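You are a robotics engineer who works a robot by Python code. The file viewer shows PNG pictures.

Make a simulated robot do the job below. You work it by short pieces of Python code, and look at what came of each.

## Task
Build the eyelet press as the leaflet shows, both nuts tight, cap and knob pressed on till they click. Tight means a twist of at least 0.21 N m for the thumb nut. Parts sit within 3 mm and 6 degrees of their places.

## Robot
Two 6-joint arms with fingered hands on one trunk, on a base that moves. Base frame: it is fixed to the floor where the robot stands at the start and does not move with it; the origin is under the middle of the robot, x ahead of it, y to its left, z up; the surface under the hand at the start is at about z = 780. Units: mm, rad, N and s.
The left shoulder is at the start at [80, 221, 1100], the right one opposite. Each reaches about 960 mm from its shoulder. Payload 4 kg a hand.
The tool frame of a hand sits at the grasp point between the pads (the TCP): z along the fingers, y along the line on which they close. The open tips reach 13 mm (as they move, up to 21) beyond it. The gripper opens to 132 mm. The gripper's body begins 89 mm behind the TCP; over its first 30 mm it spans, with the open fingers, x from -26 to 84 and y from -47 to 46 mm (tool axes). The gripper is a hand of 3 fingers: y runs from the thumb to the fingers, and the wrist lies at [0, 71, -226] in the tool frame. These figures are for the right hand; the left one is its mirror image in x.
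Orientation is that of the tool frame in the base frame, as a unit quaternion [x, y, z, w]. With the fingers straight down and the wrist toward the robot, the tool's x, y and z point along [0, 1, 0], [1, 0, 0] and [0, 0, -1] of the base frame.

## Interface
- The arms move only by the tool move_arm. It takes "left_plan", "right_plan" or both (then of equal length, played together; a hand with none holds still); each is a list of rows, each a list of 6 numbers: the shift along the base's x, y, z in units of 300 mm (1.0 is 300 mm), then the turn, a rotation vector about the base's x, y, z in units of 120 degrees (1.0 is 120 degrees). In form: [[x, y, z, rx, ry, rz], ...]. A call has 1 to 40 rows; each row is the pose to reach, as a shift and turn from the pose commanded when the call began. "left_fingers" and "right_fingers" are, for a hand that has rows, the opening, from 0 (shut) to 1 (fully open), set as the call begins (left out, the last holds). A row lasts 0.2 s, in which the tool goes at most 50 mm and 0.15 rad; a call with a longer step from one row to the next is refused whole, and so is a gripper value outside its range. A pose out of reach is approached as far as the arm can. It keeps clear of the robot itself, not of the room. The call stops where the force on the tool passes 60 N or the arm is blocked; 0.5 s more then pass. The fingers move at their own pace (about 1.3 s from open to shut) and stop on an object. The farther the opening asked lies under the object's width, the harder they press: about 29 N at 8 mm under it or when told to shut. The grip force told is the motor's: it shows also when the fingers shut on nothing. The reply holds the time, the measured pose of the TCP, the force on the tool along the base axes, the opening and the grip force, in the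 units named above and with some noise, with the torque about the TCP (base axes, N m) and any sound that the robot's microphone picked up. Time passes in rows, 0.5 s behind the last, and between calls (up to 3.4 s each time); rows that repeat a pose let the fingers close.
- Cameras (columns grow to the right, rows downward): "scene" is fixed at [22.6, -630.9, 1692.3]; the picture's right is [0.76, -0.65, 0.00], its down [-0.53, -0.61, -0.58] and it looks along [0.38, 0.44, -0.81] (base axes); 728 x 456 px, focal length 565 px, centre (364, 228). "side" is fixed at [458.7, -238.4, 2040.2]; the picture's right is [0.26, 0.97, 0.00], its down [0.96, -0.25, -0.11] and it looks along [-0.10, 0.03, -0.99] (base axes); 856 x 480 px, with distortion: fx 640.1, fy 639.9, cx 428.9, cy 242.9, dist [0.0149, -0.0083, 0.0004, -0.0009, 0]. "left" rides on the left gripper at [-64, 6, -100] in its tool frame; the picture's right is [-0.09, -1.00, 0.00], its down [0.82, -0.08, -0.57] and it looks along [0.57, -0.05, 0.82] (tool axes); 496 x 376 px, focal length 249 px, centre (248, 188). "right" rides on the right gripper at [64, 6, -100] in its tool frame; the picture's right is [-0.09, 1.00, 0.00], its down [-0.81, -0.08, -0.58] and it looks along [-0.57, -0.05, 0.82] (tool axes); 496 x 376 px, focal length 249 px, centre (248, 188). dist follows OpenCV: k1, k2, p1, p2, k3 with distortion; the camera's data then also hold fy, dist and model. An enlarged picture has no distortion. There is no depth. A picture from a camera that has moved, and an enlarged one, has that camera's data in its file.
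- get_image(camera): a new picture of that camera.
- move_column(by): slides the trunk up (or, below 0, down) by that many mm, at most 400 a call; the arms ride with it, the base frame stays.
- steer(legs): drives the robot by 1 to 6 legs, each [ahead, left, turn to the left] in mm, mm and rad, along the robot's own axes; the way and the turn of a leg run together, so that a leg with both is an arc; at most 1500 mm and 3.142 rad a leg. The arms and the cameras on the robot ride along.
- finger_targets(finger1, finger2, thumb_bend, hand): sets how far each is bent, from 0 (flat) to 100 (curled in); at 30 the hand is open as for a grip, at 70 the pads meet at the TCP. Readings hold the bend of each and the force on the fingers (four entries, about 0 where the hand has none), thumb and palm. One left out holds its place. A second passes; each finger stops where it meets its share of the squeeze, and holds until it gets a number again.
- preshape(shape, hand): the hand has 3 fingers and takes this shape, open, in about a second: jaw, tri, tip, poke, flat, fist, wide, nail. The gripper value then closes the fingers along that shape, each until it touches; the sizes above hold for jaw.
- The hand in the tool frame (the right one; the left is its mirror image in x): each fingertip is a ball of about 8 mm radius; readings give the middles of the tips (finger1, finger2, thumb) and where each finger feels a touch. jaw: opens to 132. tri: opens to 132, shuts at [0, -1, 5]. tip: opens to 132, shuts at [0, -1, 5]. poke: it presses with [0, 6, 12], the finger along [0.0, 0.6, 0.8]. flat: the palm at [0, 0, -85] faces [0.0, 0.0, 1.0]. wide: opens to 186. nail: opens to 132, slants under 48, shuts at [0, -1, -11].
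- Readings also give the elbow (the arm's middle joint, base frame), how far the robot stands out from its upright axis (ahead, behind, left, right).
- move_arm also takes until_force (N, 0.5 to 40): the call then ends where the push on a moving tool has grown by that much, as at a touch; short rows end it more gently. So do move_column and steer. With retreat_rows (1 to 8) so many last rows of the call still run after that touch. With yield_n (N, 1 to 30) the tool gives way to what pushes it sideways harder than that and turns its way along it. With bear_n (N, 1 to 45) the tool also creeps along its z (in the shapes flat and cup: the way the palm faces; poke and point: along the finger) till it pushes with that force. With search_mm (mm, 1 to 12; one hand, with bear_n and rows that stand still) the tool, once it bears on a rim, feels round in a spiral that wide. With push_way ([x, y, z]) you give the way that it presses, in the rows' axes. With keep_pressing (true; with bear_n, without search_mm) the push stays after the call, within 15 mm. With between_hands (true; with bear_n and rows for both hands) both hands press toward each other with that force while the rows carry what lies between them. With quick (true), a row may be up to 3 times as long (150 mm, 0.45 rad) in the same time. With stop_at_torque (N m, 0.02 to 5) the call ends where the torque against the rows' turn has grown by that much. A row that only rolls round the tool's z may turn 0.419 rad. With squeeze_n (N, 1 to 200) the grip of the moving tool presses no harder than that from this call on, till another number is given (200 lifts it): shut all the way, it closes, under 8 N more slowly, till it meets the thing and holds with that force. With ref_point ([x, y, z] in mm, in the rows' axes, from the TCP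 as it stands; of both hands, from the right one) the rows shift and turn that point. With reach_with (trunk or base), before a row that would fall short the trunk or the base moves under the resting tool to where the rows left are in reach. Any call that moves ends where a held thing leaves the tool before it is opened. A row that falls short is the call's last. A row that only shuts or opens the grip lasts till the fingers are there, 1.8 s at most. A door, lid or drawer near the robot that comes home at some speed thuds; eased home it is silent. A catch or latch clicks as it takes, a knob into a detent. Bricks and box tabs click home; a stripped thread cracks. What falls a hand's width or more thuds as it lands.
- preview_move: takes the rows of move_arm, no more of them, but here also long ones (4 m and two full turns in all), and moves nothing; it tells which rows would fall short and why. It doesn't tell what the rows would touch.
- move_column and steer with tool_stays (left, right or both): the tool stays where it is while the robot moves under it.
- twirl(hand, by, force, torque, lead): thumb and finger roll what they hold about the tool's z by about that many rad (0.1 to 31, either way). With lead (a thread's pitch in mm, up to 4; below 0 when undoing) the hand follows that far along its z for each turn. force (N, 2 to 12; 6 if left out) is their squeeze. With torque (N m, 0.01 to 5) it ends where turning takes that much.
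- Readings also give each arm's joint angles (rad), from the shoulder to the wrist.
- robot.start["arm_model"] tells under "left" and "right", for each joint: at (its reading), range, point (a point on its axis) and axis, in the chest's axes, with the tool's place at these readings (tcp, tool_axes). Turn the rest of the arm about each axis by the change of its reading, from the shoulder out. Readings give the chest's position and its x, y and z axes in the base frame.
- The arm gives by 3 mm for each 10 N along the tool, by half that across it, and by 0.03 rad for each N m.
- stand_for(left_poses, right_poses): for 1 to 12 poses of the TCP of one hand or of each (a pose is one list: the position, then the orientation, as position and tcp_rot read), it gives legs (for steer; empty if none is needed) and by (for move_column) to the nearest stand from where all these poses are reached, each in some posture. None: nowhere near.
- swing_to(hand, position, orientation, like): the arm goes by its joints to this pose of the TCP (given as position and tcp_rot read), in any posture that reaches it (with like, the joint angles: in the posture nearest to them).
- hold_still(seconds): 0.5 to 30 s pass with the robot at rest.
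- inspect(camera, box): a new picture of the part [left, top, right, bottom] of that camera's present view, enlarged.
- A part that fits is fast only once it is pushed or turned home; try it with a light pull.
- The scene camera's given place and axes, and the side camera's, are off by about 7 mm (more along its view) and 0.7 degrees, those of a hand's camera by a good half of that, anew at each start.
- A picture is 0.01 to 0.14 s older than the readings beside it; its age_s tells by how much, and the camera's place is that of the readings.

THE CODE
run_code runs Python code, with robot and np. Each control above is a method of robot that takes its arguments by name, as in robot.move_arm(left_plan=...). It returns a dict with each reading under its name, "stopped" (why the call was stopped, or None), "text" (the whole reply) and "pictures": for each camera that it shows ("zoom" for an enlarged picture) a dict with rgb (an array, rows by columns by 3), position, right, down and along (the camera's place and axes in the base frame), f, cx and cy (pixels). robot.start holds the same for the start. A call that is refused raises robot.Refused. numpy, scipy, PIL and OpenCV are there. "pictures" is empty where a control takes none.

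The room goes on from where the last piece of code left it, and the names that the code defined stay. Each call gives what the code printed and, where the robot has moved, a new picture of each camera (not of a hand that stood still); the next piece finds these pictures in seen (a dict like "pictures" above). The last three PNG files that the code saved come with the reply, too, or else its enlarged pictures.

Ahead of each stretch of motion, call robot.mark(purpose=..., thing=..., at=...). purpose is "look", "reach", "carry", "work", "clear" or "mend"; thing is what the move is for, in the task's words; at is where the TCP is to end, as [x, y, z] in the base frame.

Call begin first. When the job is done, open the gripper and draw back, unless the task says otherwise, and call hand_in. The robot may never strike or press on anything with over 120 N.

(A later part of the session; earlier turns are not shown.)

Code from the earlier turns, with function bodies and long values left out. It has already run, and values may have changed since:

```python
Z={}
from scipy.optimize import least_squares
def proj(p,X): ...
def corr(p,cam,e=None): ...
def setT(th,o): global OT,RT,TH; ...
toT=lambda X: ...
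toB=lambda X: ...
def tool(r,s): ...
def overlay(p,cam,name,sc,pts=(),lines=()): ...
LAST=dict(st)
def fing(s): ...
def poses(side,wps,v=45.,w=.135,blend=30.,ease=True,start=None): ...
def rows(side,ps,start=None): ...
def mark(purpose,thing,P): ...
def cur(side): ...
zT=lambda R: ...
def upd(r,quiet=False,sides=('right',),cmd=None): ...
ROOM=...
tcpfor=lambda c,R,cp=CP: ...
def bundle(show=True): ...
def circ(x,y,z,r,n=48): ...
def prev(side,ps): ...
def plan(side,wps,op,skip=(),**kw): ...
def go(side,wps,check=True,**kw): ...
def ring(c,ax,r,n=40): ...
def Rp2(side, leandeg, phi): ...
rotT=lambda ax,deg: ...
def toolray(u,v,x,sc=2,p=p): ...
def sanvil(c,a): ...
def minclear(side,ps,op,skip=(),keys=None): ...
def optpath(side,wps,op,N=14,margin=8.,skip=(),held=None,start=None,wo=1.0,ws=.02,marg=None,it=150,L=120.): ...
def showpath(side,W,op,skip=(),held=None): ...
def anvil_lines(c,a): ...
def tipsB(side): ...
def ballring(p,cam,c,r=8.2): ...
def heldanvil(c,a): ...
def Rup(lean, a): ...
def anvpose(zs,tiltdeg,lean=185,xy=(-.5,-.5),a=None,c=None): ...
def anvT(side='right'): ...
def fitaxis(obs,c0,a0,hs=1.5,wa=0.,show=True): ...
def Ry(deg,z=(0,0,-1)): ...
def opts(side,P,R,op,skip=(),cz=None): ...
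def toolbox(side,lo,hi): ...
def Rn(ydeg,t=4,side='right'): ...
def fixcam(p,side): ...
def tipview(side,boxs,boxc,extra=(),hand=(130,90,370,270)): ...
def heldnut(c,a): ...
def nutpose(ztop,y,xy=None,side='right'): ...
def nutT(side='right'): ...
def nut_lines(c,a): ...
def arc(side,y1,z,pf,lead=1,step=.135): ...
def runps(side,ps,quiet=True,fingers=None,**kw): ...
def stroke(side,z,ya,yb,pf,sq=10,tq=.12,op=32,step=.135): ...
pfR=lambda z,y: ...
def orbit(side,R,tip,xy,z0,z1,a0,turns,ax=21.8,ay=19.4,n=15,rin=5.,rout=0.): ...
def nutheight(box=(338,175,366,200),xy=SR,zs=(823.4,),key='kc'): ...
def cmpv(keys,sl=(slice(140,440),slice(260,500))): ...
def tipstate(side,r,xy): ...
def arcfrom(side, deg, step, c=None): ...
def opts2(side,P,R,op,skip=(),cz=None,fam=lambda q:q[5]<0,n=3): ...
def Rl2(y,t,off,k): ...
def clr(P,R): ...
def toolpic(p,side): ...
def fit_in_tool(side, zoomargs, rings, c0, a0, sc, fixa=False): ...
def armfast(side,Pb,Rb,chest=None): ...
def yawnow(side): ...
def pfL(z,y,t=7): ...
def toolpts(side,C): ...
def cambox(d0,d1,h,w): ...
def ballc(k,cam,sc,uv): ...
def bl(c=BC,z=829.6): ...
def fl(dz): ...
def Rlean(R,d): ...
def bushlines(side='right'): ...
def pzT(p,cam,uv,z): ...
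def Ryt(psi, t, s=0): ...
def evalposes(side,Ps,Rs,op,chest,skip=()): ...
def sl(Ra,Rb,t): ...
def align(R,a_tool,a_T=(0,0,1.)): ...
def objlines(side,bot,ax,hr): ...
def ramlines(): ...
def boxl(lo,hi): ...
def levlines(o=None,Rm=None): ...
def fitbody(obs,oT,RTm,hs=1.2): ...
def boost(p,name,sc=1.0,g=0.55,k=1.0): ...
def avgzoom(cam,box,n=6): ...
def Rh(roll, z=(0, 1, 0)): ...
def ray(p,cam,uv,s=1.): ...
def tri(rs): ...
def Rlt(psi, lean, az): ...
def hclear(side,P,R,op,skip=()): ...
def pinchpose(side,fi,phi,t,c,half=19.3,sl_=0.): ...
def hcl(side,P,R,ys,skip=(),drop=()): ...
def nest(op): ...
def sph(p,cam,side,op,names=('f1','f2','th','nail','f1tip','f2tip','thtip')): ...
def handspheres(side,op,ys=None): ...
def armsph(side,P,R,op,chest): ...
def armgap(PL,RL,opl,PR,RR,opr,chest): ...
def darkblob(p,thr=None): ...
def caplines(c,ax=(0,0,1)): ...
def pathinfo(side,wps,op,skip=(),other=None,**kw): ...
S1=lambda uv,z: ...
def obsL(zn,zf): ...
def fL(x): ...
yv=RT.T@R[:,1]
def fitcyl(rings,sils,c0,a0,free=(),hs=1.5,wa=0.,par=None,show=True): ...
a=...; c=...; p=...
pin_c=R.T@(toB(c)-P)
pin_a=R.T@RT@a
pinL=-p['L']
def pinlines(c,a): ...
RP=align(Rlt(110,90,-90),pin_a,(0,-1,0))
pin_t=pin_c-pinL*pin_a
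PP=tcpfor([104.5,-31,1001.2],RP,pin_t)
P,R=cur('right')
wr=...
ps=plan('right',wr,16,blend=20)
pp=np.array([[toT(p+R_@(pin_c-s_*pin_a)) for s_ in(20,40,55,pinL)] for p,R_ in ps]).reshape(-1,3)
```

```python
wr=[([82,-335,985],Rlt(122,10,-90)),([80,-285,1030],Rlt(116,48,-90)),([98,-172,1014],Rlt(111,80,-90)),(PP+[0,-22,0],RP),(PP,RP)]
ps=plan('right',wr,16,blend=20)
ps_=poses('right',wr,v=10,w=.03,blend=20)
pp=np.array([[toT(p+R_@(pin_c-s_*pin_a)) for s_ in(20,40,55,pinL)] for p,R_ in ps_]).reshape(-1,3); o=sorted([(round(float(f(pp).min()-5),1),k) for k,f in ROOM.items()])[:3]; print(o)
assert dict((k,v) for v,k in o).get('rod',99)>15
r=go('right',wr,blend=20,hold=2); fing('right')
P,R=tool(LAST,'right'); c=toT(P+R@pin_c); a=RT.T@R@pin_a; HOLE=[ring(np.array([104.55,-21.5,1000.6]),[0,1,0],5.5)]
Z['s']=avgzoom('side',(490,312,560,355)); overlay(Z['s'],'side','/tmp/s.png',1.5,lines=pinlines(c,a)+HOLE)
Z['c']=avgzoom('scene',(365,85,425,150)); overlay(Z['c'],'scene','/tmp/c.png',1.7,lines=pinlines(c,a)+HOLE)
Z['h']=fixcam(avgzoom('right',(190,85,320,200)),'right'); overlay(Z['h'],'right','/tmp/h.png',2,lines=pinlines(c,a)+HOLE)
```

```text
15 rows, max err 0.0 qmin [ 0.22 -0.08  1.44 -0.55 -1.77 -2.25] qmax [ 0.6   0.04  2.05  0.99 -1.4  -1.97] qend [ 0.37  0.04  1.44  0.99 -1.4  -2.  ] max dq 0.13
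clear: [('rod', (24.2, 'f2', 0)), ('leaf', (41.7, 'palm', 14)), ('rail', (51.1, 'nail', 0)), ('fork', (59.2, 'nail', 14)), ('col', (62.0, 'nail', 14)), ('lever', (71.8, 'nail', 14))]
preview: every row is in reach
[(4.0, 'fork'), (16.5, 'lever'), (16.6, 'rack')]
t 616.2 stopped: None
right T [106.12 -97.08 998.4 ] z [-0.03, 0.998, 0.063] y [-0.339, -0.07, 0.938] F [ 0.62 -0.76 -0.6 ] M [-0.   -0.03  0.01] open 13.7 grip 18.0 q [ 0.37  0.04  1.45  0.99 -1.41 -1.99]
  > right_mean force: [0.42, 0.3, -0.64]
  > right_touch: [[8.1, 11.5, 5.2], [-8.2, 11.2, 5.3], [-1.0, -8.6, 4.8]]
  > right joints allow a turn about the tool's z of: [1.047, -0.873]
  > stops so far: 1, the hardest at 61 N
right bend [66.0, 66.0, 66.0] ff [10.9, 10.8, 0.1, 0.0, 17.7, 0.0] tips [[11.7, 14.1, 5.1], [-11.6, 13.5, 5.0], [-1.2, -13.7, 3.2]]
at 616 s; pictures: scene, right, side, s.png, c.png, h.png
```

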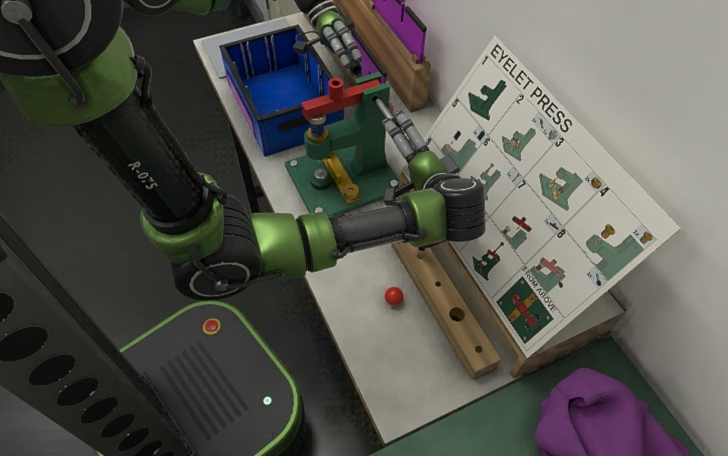

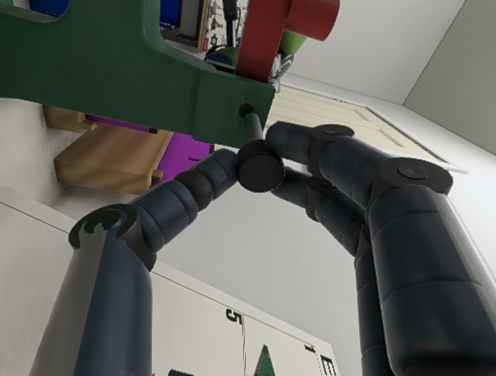

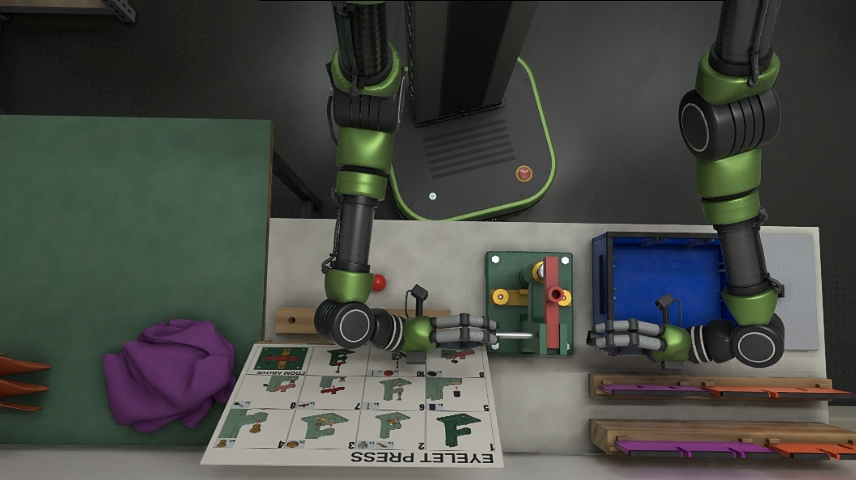

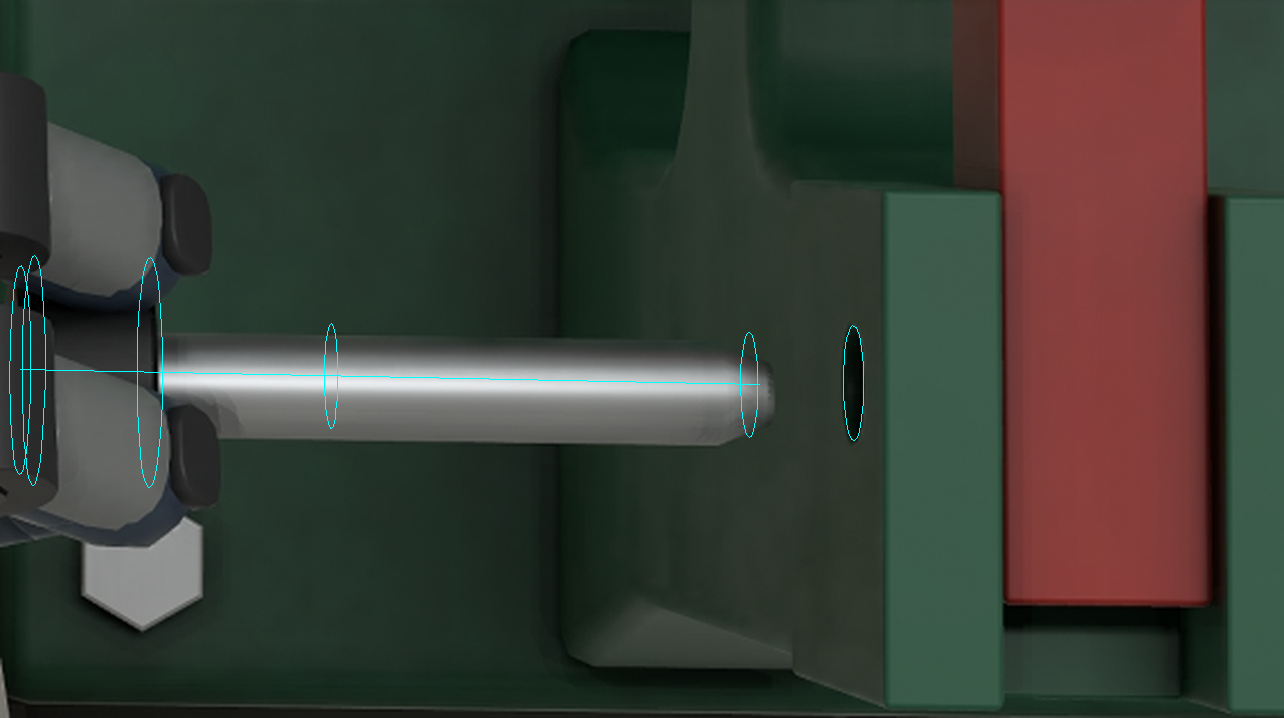

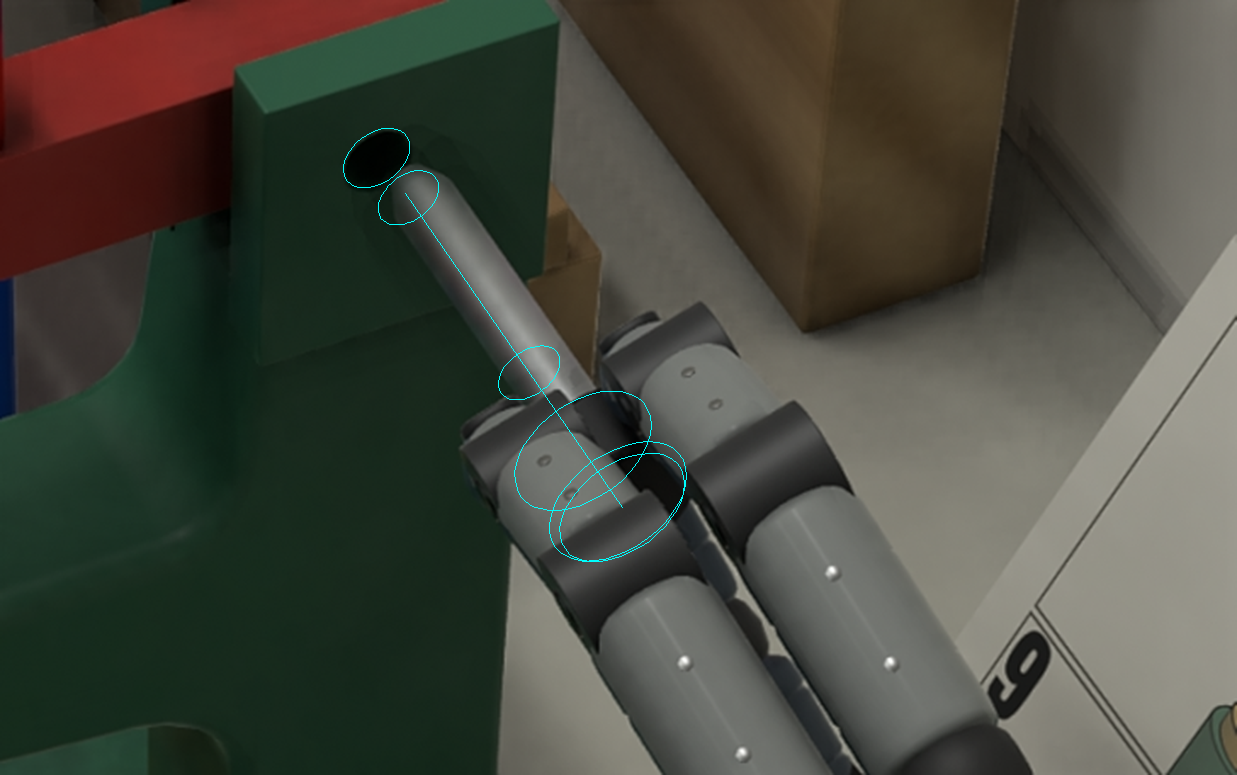

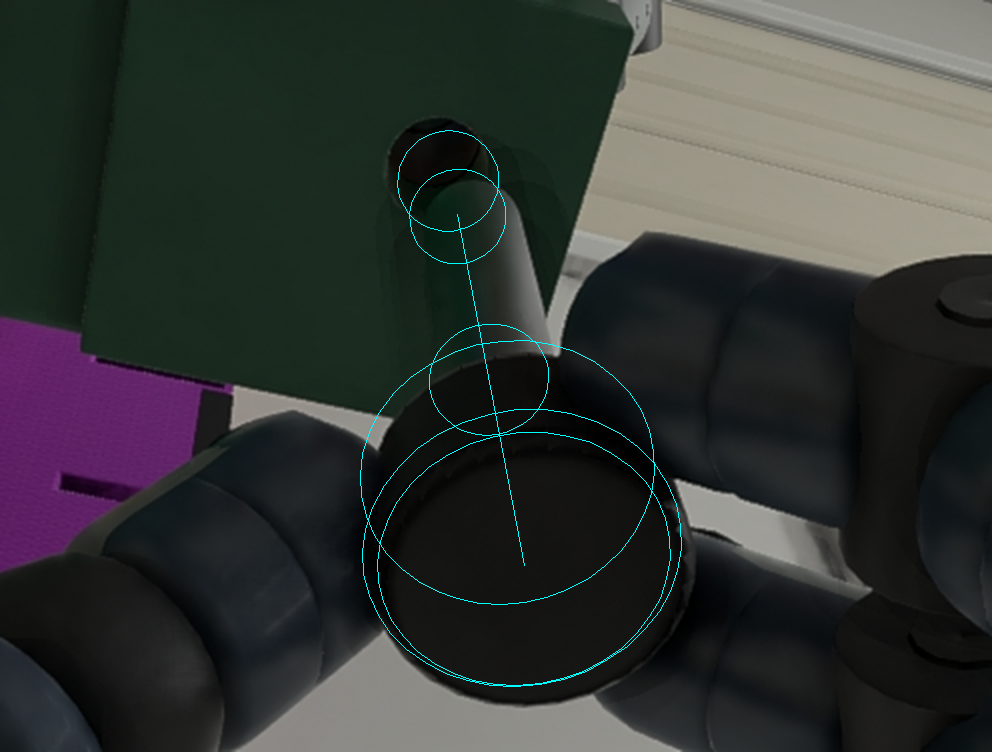

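```python
Z['c']=avgzoom('scene',(368,90,398,122),8); boost(Z['c'],'/tmp/c.png',1.8,k=1.6,g=.6)
Z['h']=fixcam(avgzoom('right',(228,95,280,147),8),'right'); boost(Z['h'],'/tmp/h.png',2,k=2.2,g=.6)
Z['s']=avgzoom('side',(495,324,545,346),8); boost(Z['s'],'/tmp/s.png',1.5,k=1.3,g=.6)
```

```text
at 616 s; pictures: c.png, h.png, s.png
```

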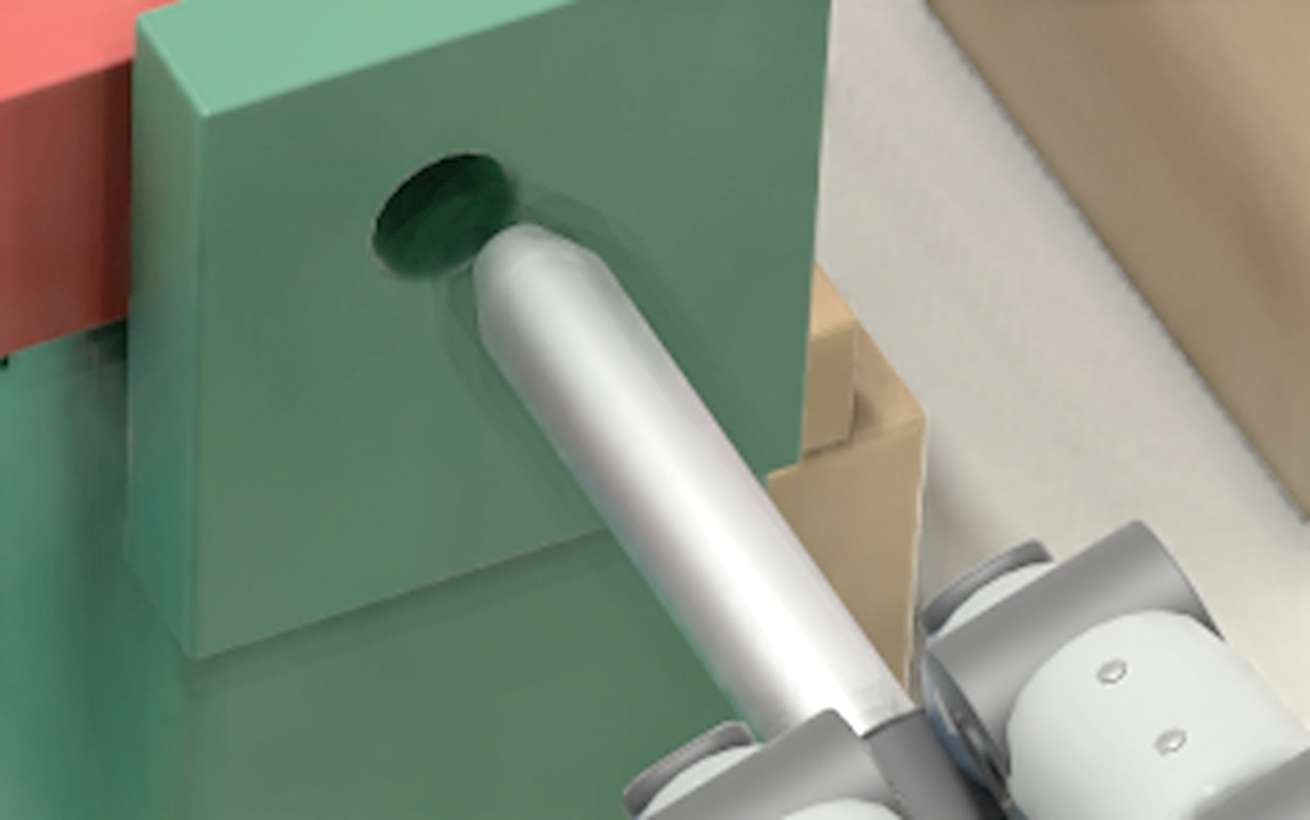

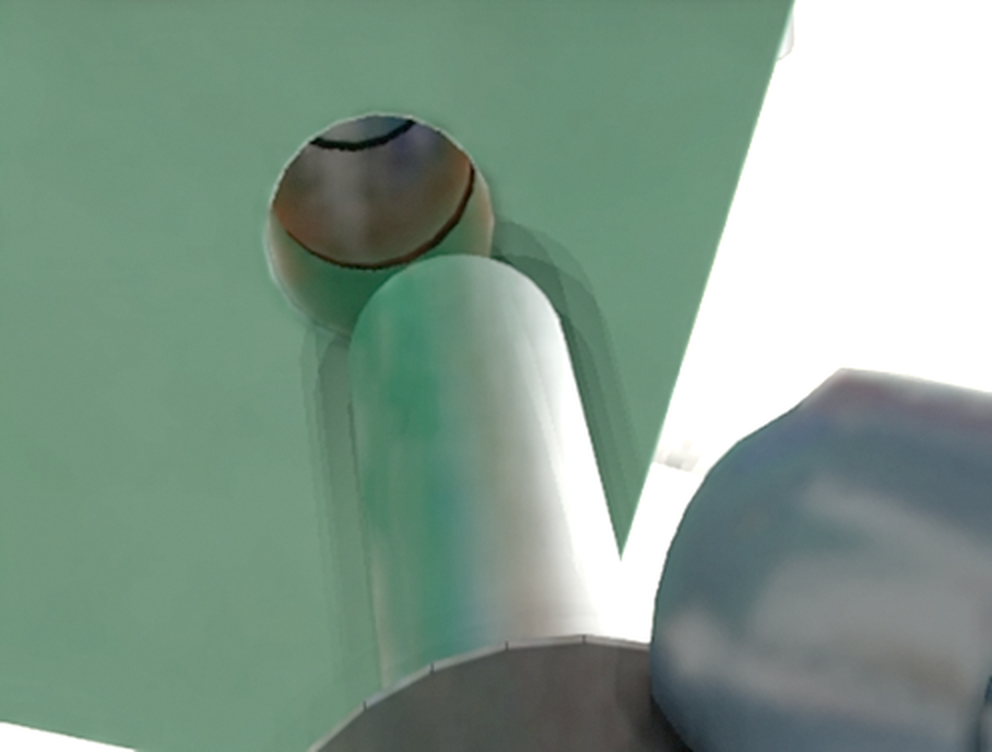

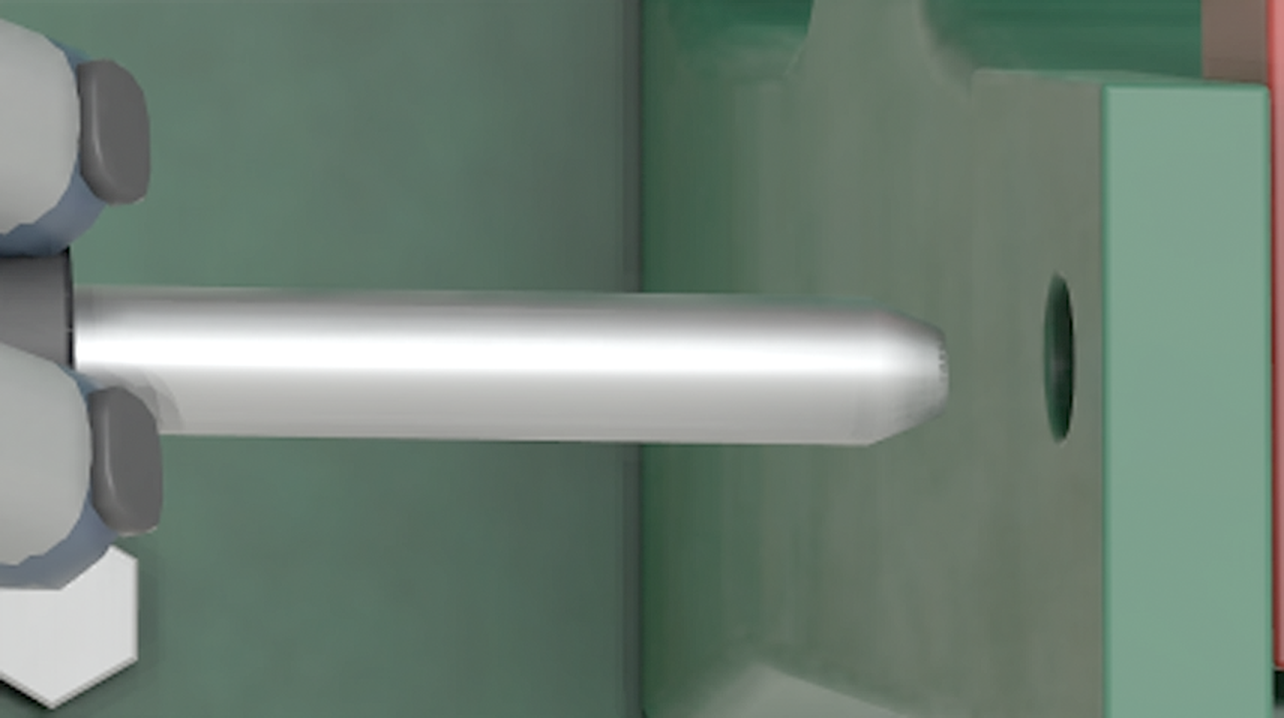

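```python
hole,e=tri([ray(Z['s'],'side',(1059,358),1.5),ray(Z['c'],'scene',(445,216),1.8)]); print('hole',hole,e)
def campatch(key,cam,uv,sc,X):
    # shift the hand camera's place so that the known point X falls on pixel uv
    o,d=ray(Z[key],cam,uv,sc); v=X-o; sh=v-(v@d)*d; Z[key]=dict(Z[key]); Z[key]['position']=np.array(Z[key]['position'])+RT@sh; print('cam shift',sh)
campatch('h','right',(380,226),2,hole)
c,a,p=fitcyl([('s','side',1.5,0,0,[(941,373)]),('s','side',1.5,'H',11,[(74,330)])],
 [('s','side',1.5,'r',[(150,286),(450,290),(850,297),(200,435),(500,439),(850,445)]),('c','scene',1.8,'r',[(610,272),(760,485),(905,693),(490,355),(610,528),(750,728)]),('h','right',2,'r',[(562,325),(620,555),(352,380),(382,680)])],[105.5,-30,1002],[0,-1,0],free=('r','H'),par=dict(r=5,H=60),hs=.3)
P,R=tool(LAST,'right'); pin_t=R.T@(toB(c)-P); pin_a=R.T@RT@a; print(pin_t,pin_a,toT(P))
```

```text
hole [ 104.69  -21.58 1000.22] [0.06, 0.06]
cam shift [ 1.22 -0.5   1.11]
c [ 105.61  -30.11 1003.33] a [0.005, -1.0, -0.009] {'r': 4.97, 'H': 59.91} shifts [-0.  -0.   0.1  0.  -0.   0. ] rms 0.05 max 0.1
[-2.24 -0.36 67.73] [ 0.01  0.06 -1.  ] [105.53 -97.71 998.62]
at 616 s; pictures: none, as the robot has not moved
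```

```python
HC=np.array([104.65,-21.6,1000.35])
P,R=cur('right'); RP=align(R,pin_a,(0,-1,0))
r=go('right',[(tcpfor([HC[0]+.1,-26.5,HC[2]+.3],RP,pin_t),RP),(tcpfor([HC[0]+.1,-23.5,HC[2]+.3],RP,pin_t),RP)],v=3,blend=1,hold=1)
def pinview(k=1):
    P,R=tool(LAST,'right'); t=toT(P+R@pin_t); a=RT.T@R@pin_a; L=[ring(t,a,2.9),ring(t+4.3*a,a,4.97),ring(t+30*a,a,4.97),ring(t+59.9*a,a,11),ring(HC,[0,1,0],5.5)]
    Z['c']=avgzoom('scene',(368,90,398,122),4); Z['h']=fixcam(avgzoom('right',(228,95,280,147),4),'right'); Z['s']=avgzoom('side',(495,324,545,346),4)
    for key,cam,sc,kk in(('c','scene',1.8,1.6),('h','right',2,2.2),('s','side',1.5,1.3)):
        q=dict(Z[key]); q['rgb']=np.clip(q['rgb']/255*kk,0,1)**.6*255; overlay(q,cam,f'/tmp/{key}.png',sc,lines=L)
    print('tip',t)
pinview()
```

```text
t 617.3 stopped: None
right T [104.08 -90.83 997.24] z [-0.031, 0.998, 0.054] y [-0.334, -0.061, 0.941] F [-0.58 -0.16  0.2 ] M [ 0.01 -0.02  0.04] open 13.7 grip 17.9 q [ 0.35  0.03  1.46  0.98 -1.4  -1.97]
  > right_touch: [[8.3, 10.3, 3.6], [-8.3, 10.3, 4.0], [-0.3, -7.9, 3.8]]
  > right joints allow a turn about the tool's z of: [1.047, -0.873]
  > stops so far: 1, the hardest at 61 N
tip [ 104.56  -23.39 1000.88]
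at 617 s; pictures: scene, right, side, c.png, h.png, s.png
```

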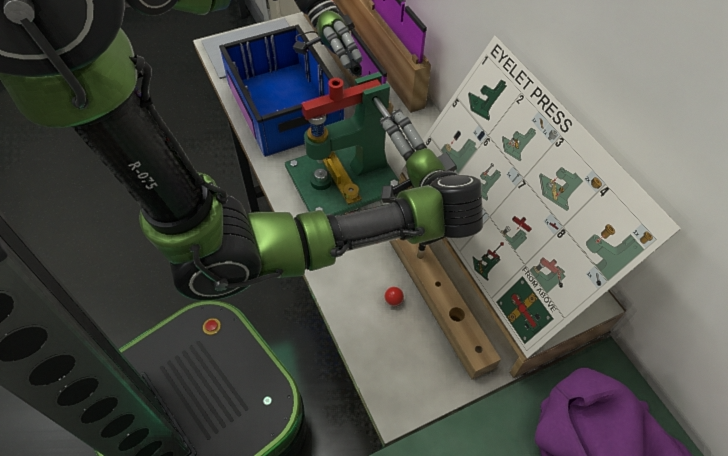

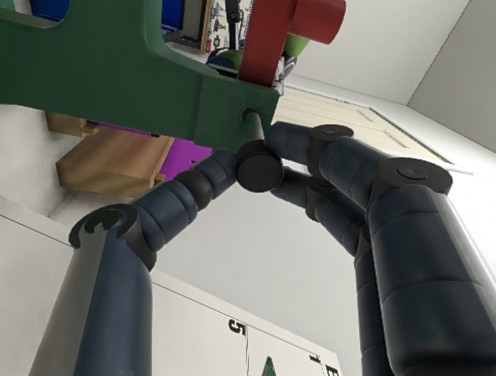

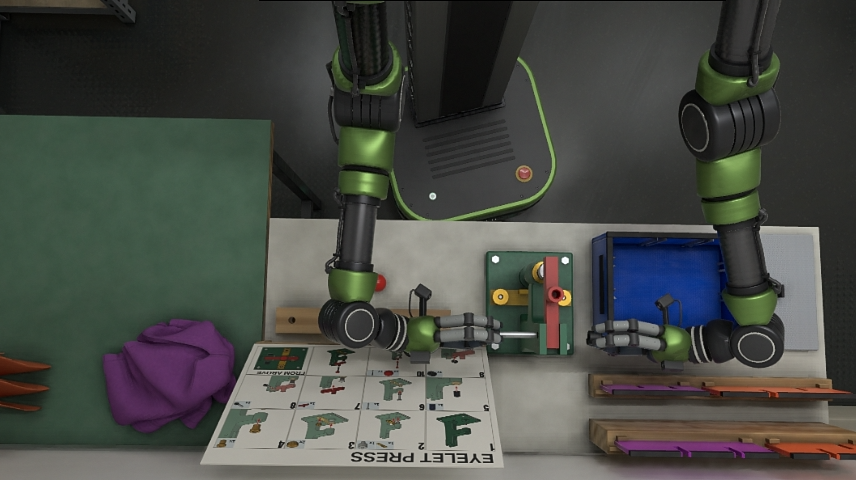

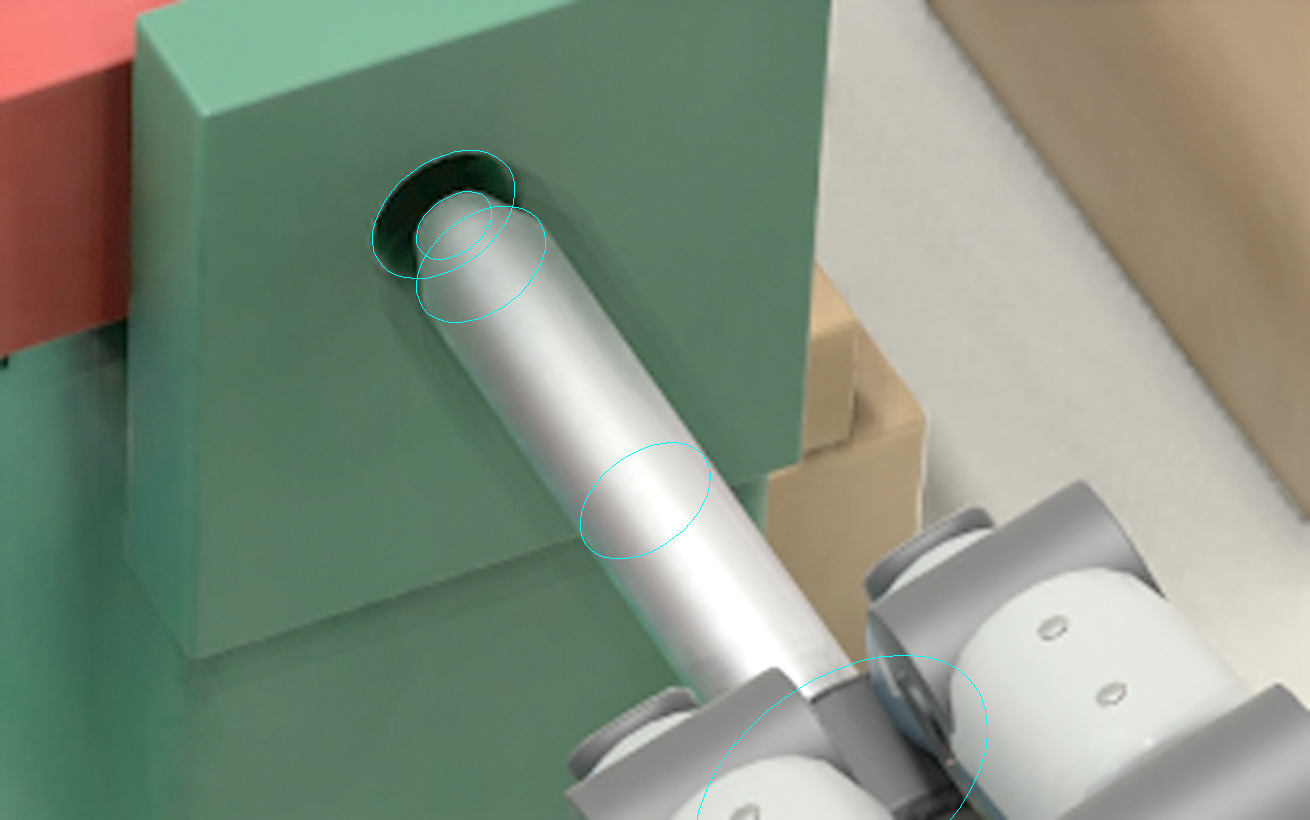

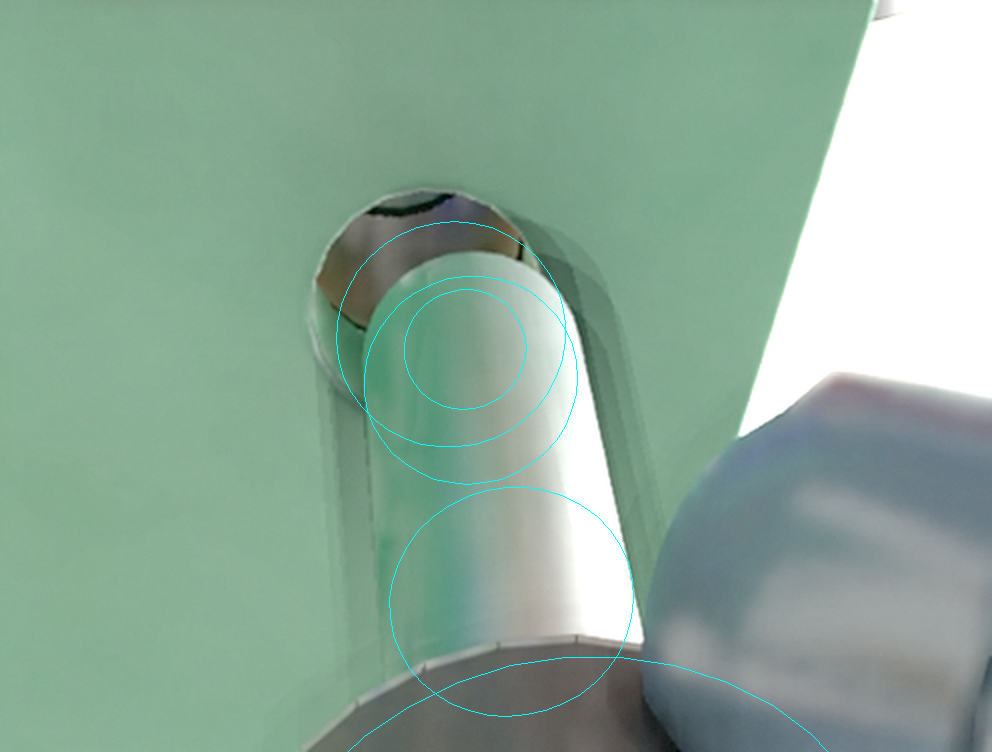

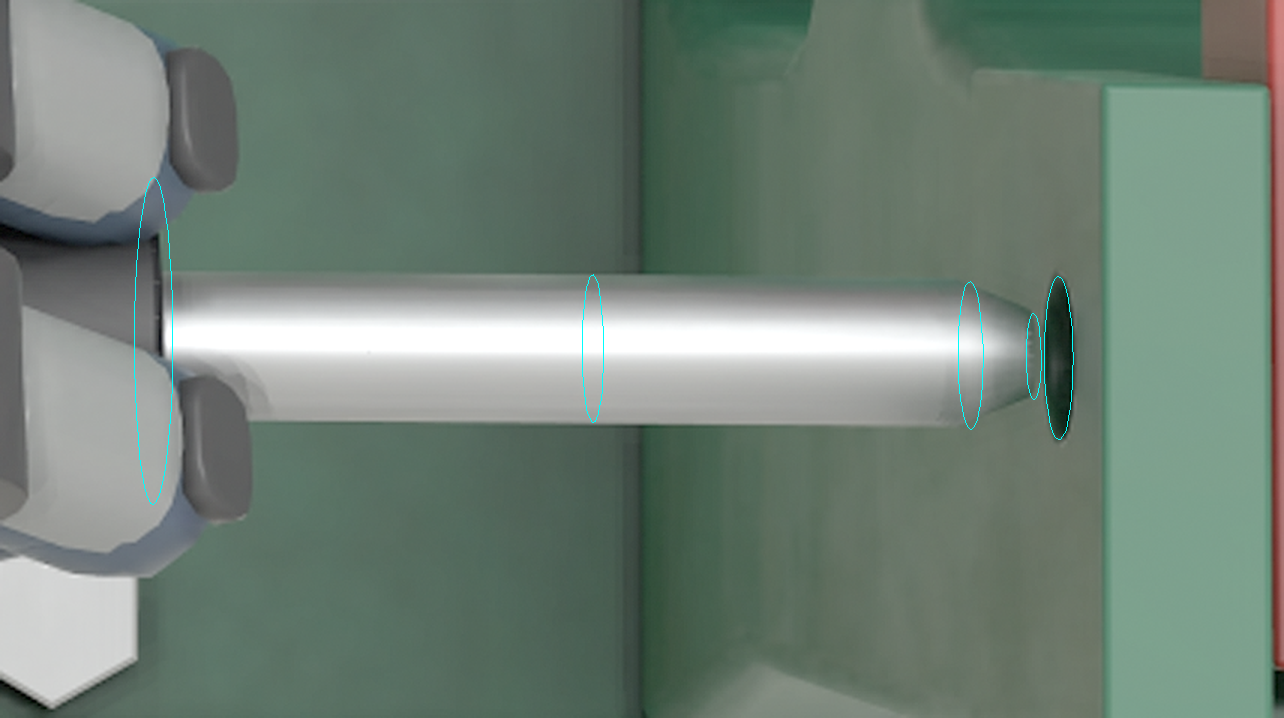

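```python
P,R=cur('right')
mark('work','pin',P+[-0.2,53,-0.4])
r=go('right',[(P+[0.1,8,-0.4],None),(P+[-0.3,53,-0.4],None)],v=5,blend=2,until_force=5); fing('right')
p=avgzoom('side',(505,312,605,358),3); boost(p,'/tmp/s.png',1.5,g=.7)
p=avgzoom('scene',(335,55,415,135),3); boost(p,'/tmp/c.png',1.6,g=.7)
```

```text
t 620.3 stopped: None
right T [104.02 -37.57 996.06] z [-0.032, 0.998, 0.054] y [-0.334, -0.061, 0.941] F [ 0.29  0.08 -0.5 ] M [-0.02 -0.01 -0.02] open 13.7 grip 18.2 q [ 0.21  0.03  1.46  0.97 -1.28 -1.9 ]
  > right_touch: [[7.5, 10.5, 5.1], [-7.6, 9.9, 3.9], [-0.4, -8.0, 3.4]]
  > right joints allow a turn about the tool's z of: [1.222, -0.873]
  > stops so far: 1, the hardest at 61 N
right bend [67.0, 67.0, 66.0] ff [10.3, 10.4, 0.1, 0.1, 16.5, 0.1] tips [[11.7, 14.1, 5.1], [-11.6, 13.5, 5.0], [-0.7, -13.5, 3.1]]
at 620 s; pictures: scene, right, side, s.png, c.png
```

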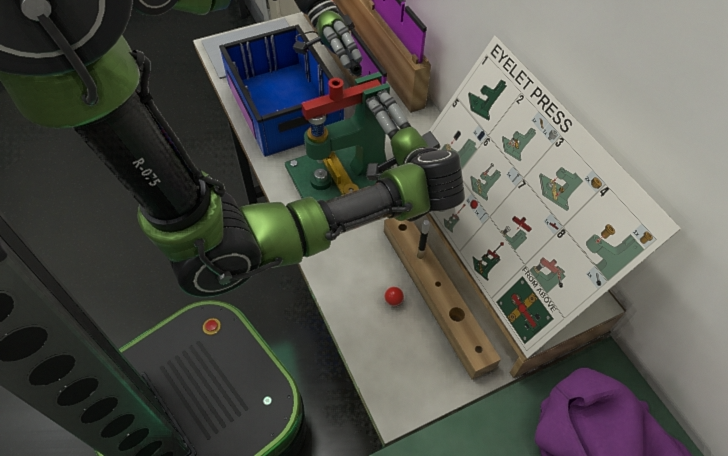

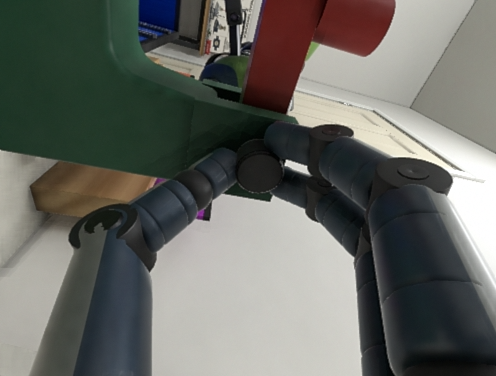

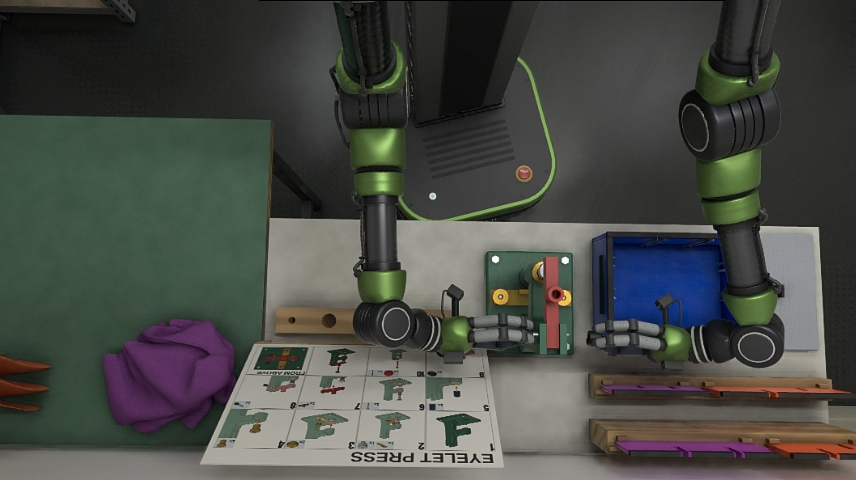

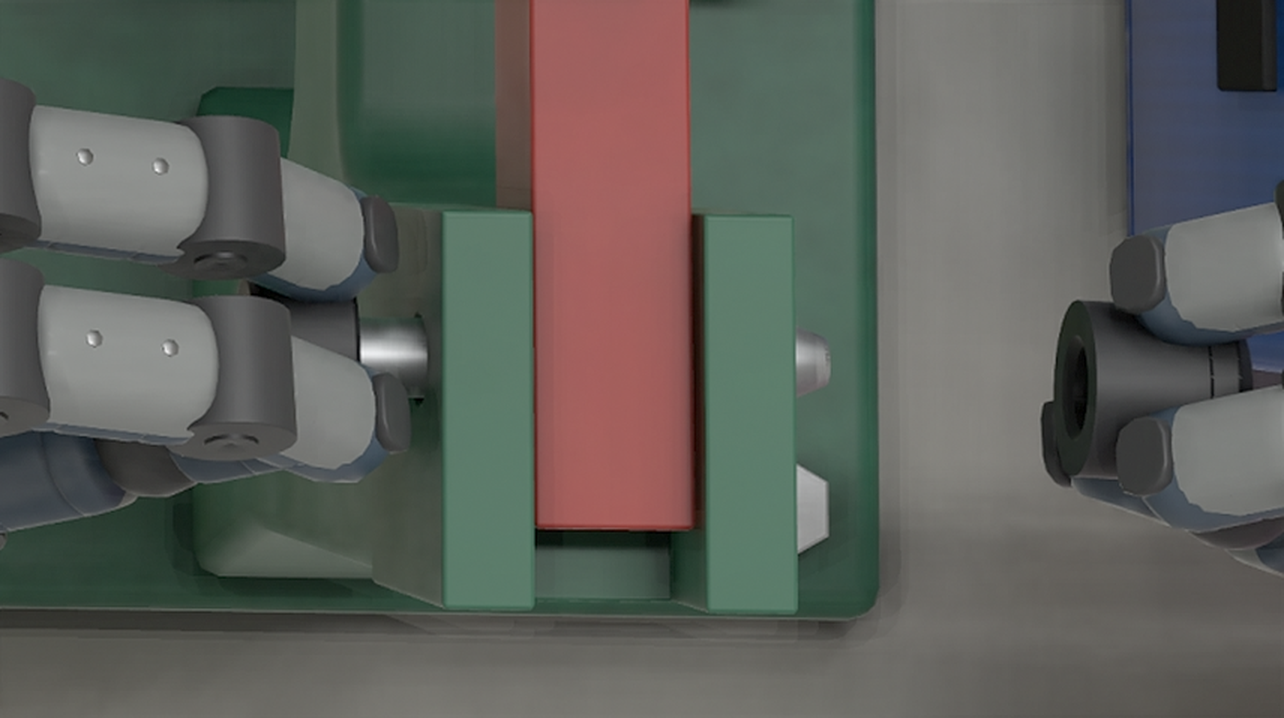

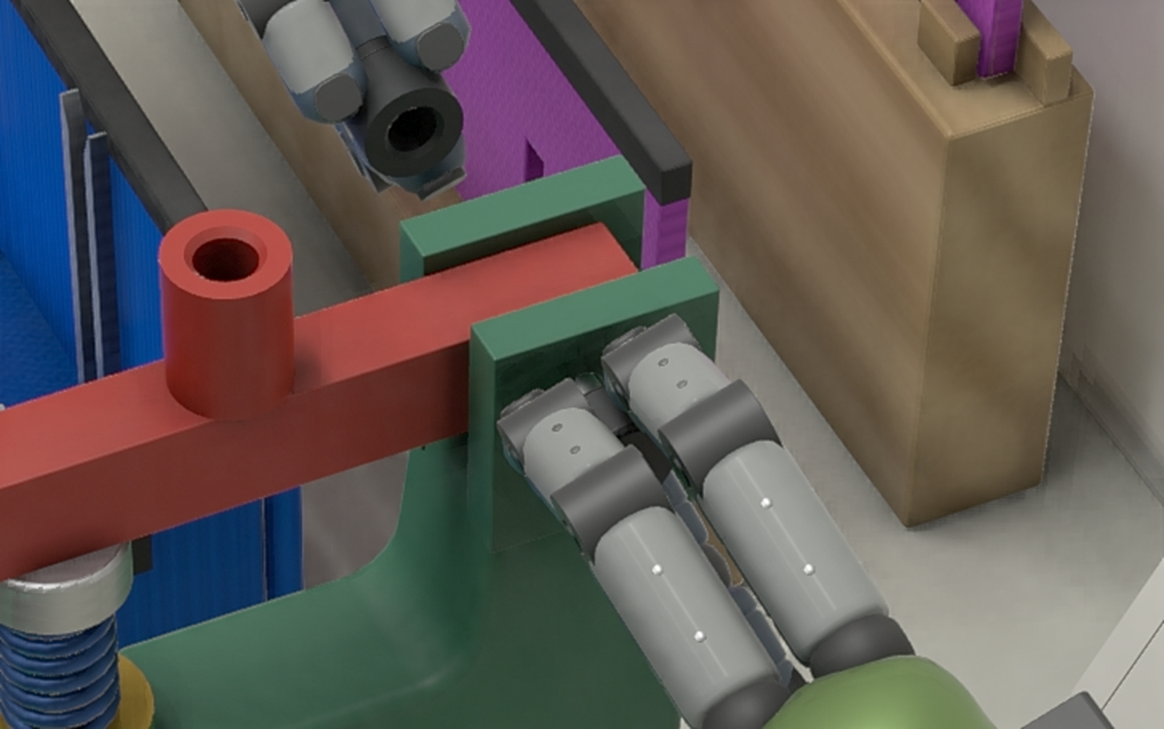

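```python
P,R=cur('right'); yv=RT.T@R[:,1]
tg=[(toB(P+np.array(d)),R) for d in([0,-.3,0],[0,-.5,0],[0,-3,0],[0,-10,0]+.5*yv,[0,-18,0]+1.2*yv,[0,-21.5,0]+1.3*yv)]
r=upd(robot.move_arm(right_plan=rows('right',tg),right_fingers=0.16),False,('right',),{'right':tg[-1]}); fing('right')
p=avgzoom('side',(505,312,605,358),3); boost(p,'/tmp/s.png',1.5,g=.7)
p=fixcam(avgzoom('right',(190,100,320,200),3),'right'); boost(p,'/tmp/h.png',1.8,k=1.6,g=.7)
```

```text
t 622.9 stopped: None
right T [103.57 -58.75 998.6 ] z [-0.031, 0.998, 0.054] y [-0.334, -0.061, 0.94] F [-0.53 -0.35  0.1 ] M [ 0.05  0.02 -0.01] open 30.0 grip 0.0 q [ 0.27  0.02  1.47  0.98 -1.33 -1.93]
  > right joints allow a turn about the tool's z of: [1.222, -0.873]
  > stops so far: 1, the hardest at 61 N
right bend [61.0, 61.0, 61.0] ff [0.0, 0.1, 0.1, 0.0, 0.1, 0.0] tips [[11.3, 23.0, 4.7], [-12.9, 22.2, 5.2], [0.1, -24.2, 4.3]]
at 623 s; pictures: scene, right, side, s.png, h.png
```

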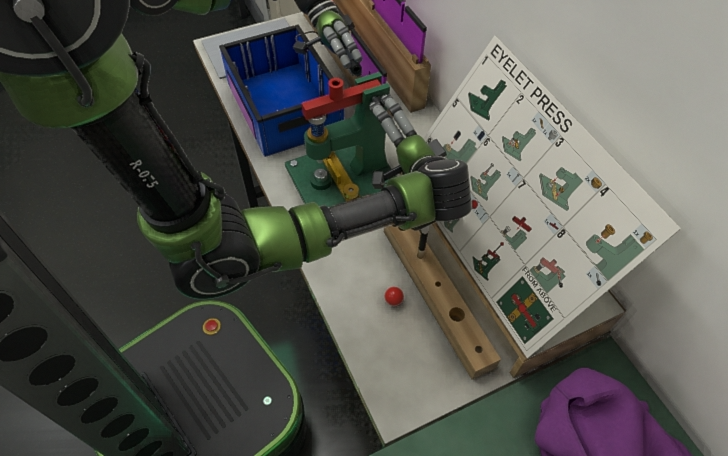

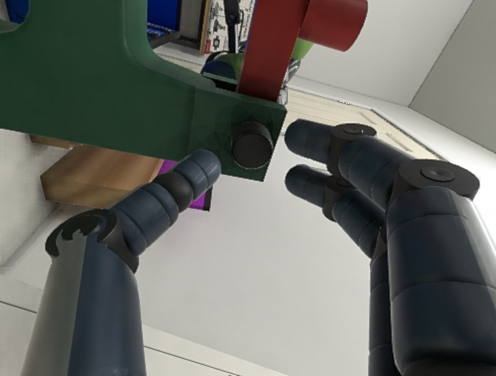

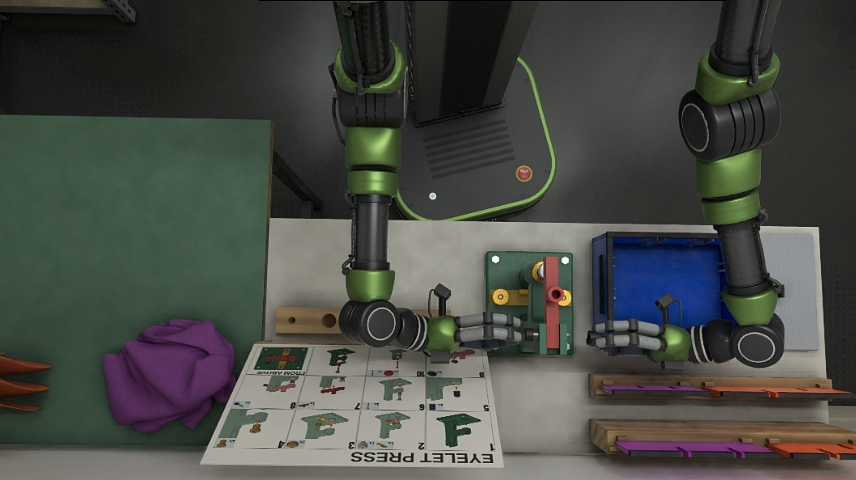

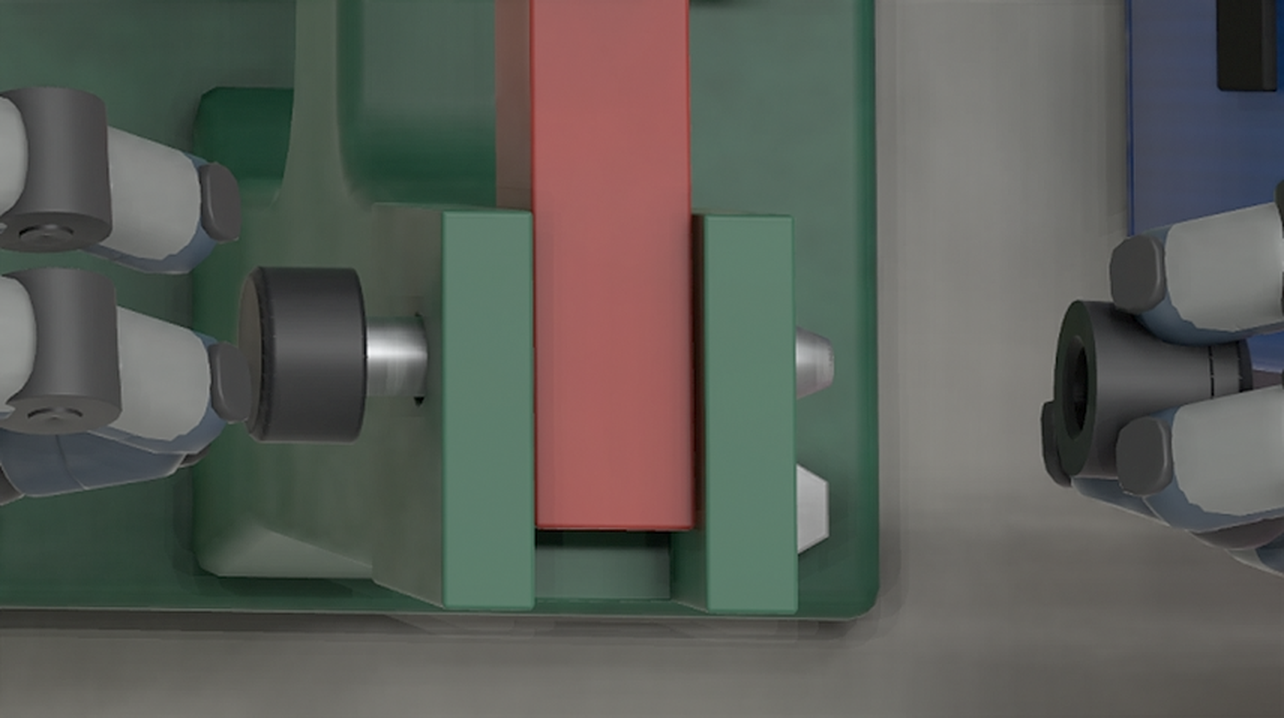

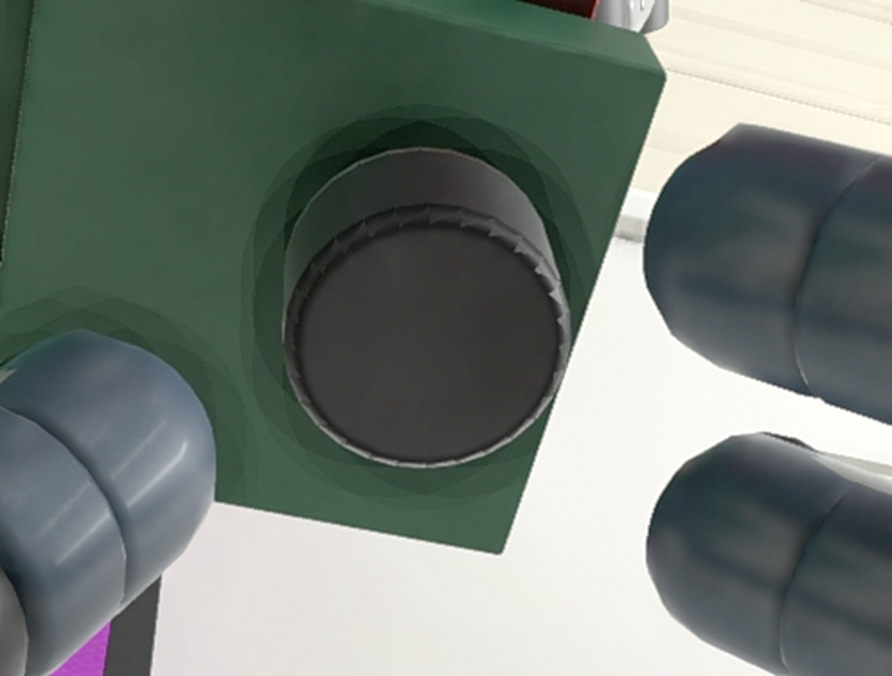

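```python
P,R=cur('right'); ht=np.array([104.6,-42.2,999.7]); print('head in tool',R.T@RT@(ht-P))
P1=tcpfor(ht,R,np.array([0,1.2,15.5])); print(P1); P1[1]=P[1]
pts=[P,P1,P1,P1+[0,2,0]]+[P1+[0,y,0] for y in(5,8,10.5,12.5,14,15.5,17)]
r=upd(robot.move_arm(right_plan=rows('right',[(toB(p_),R) for p_ in pts]),right_fingers=0.0,squeeze_n=200,until_force=5),False,('right',),None); fing('right')
p=avgzoom('side',(505,312,605,358),3); boost(p,'/tmp/s.png',1.5,g=.7)
p=fixcam(avgzoom('right',(190,100,320,200),3),'right'); boost(p,'/tmp/h.png',1.8,k=1.6,g=.7)
```

```text
head in tool [-1.78  0.32 17.04]
[105.47 -57.6  997.74]
t 627.0 stopped: stopped in row 11 (right hand): the force on the tool changed by as much as was asked; the commanded pose now lies on the row's line, as far along as the tool got
right T [105.25 -45.85 998.51] z [-0.032, 0.998, 0.054] y [-0.335, -0.062, 0.94] F [-0.18 -2.75 -0.4 ] M [0.02 0.01 0.01] open 0.1 grip 28.7 q [ 0.23  0.03  1.46  0.97 -1.3  -1.9 ]
  > right joints allow a turn about the tool's z of: [1.222, -0.873]
  > stops so far: 1, the hardest at 61 N
  > stopped in row 11 (right hand): the force on the tool changed by as much as was asked; the commanded pose now lies on the row's line, as far along as the tool got
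right bend [73.0, 73.0, 73.0] ff [0.0, 0.0, 0.1, 0.1, 0.0, 0.1] tips [[12.7, 1.3, 3.0], [-12.0, 0.9, 2.8], [0.6, 2.4, 0.5]]
at 627 s; pictures: scene, right, side, s.png, h.png
```

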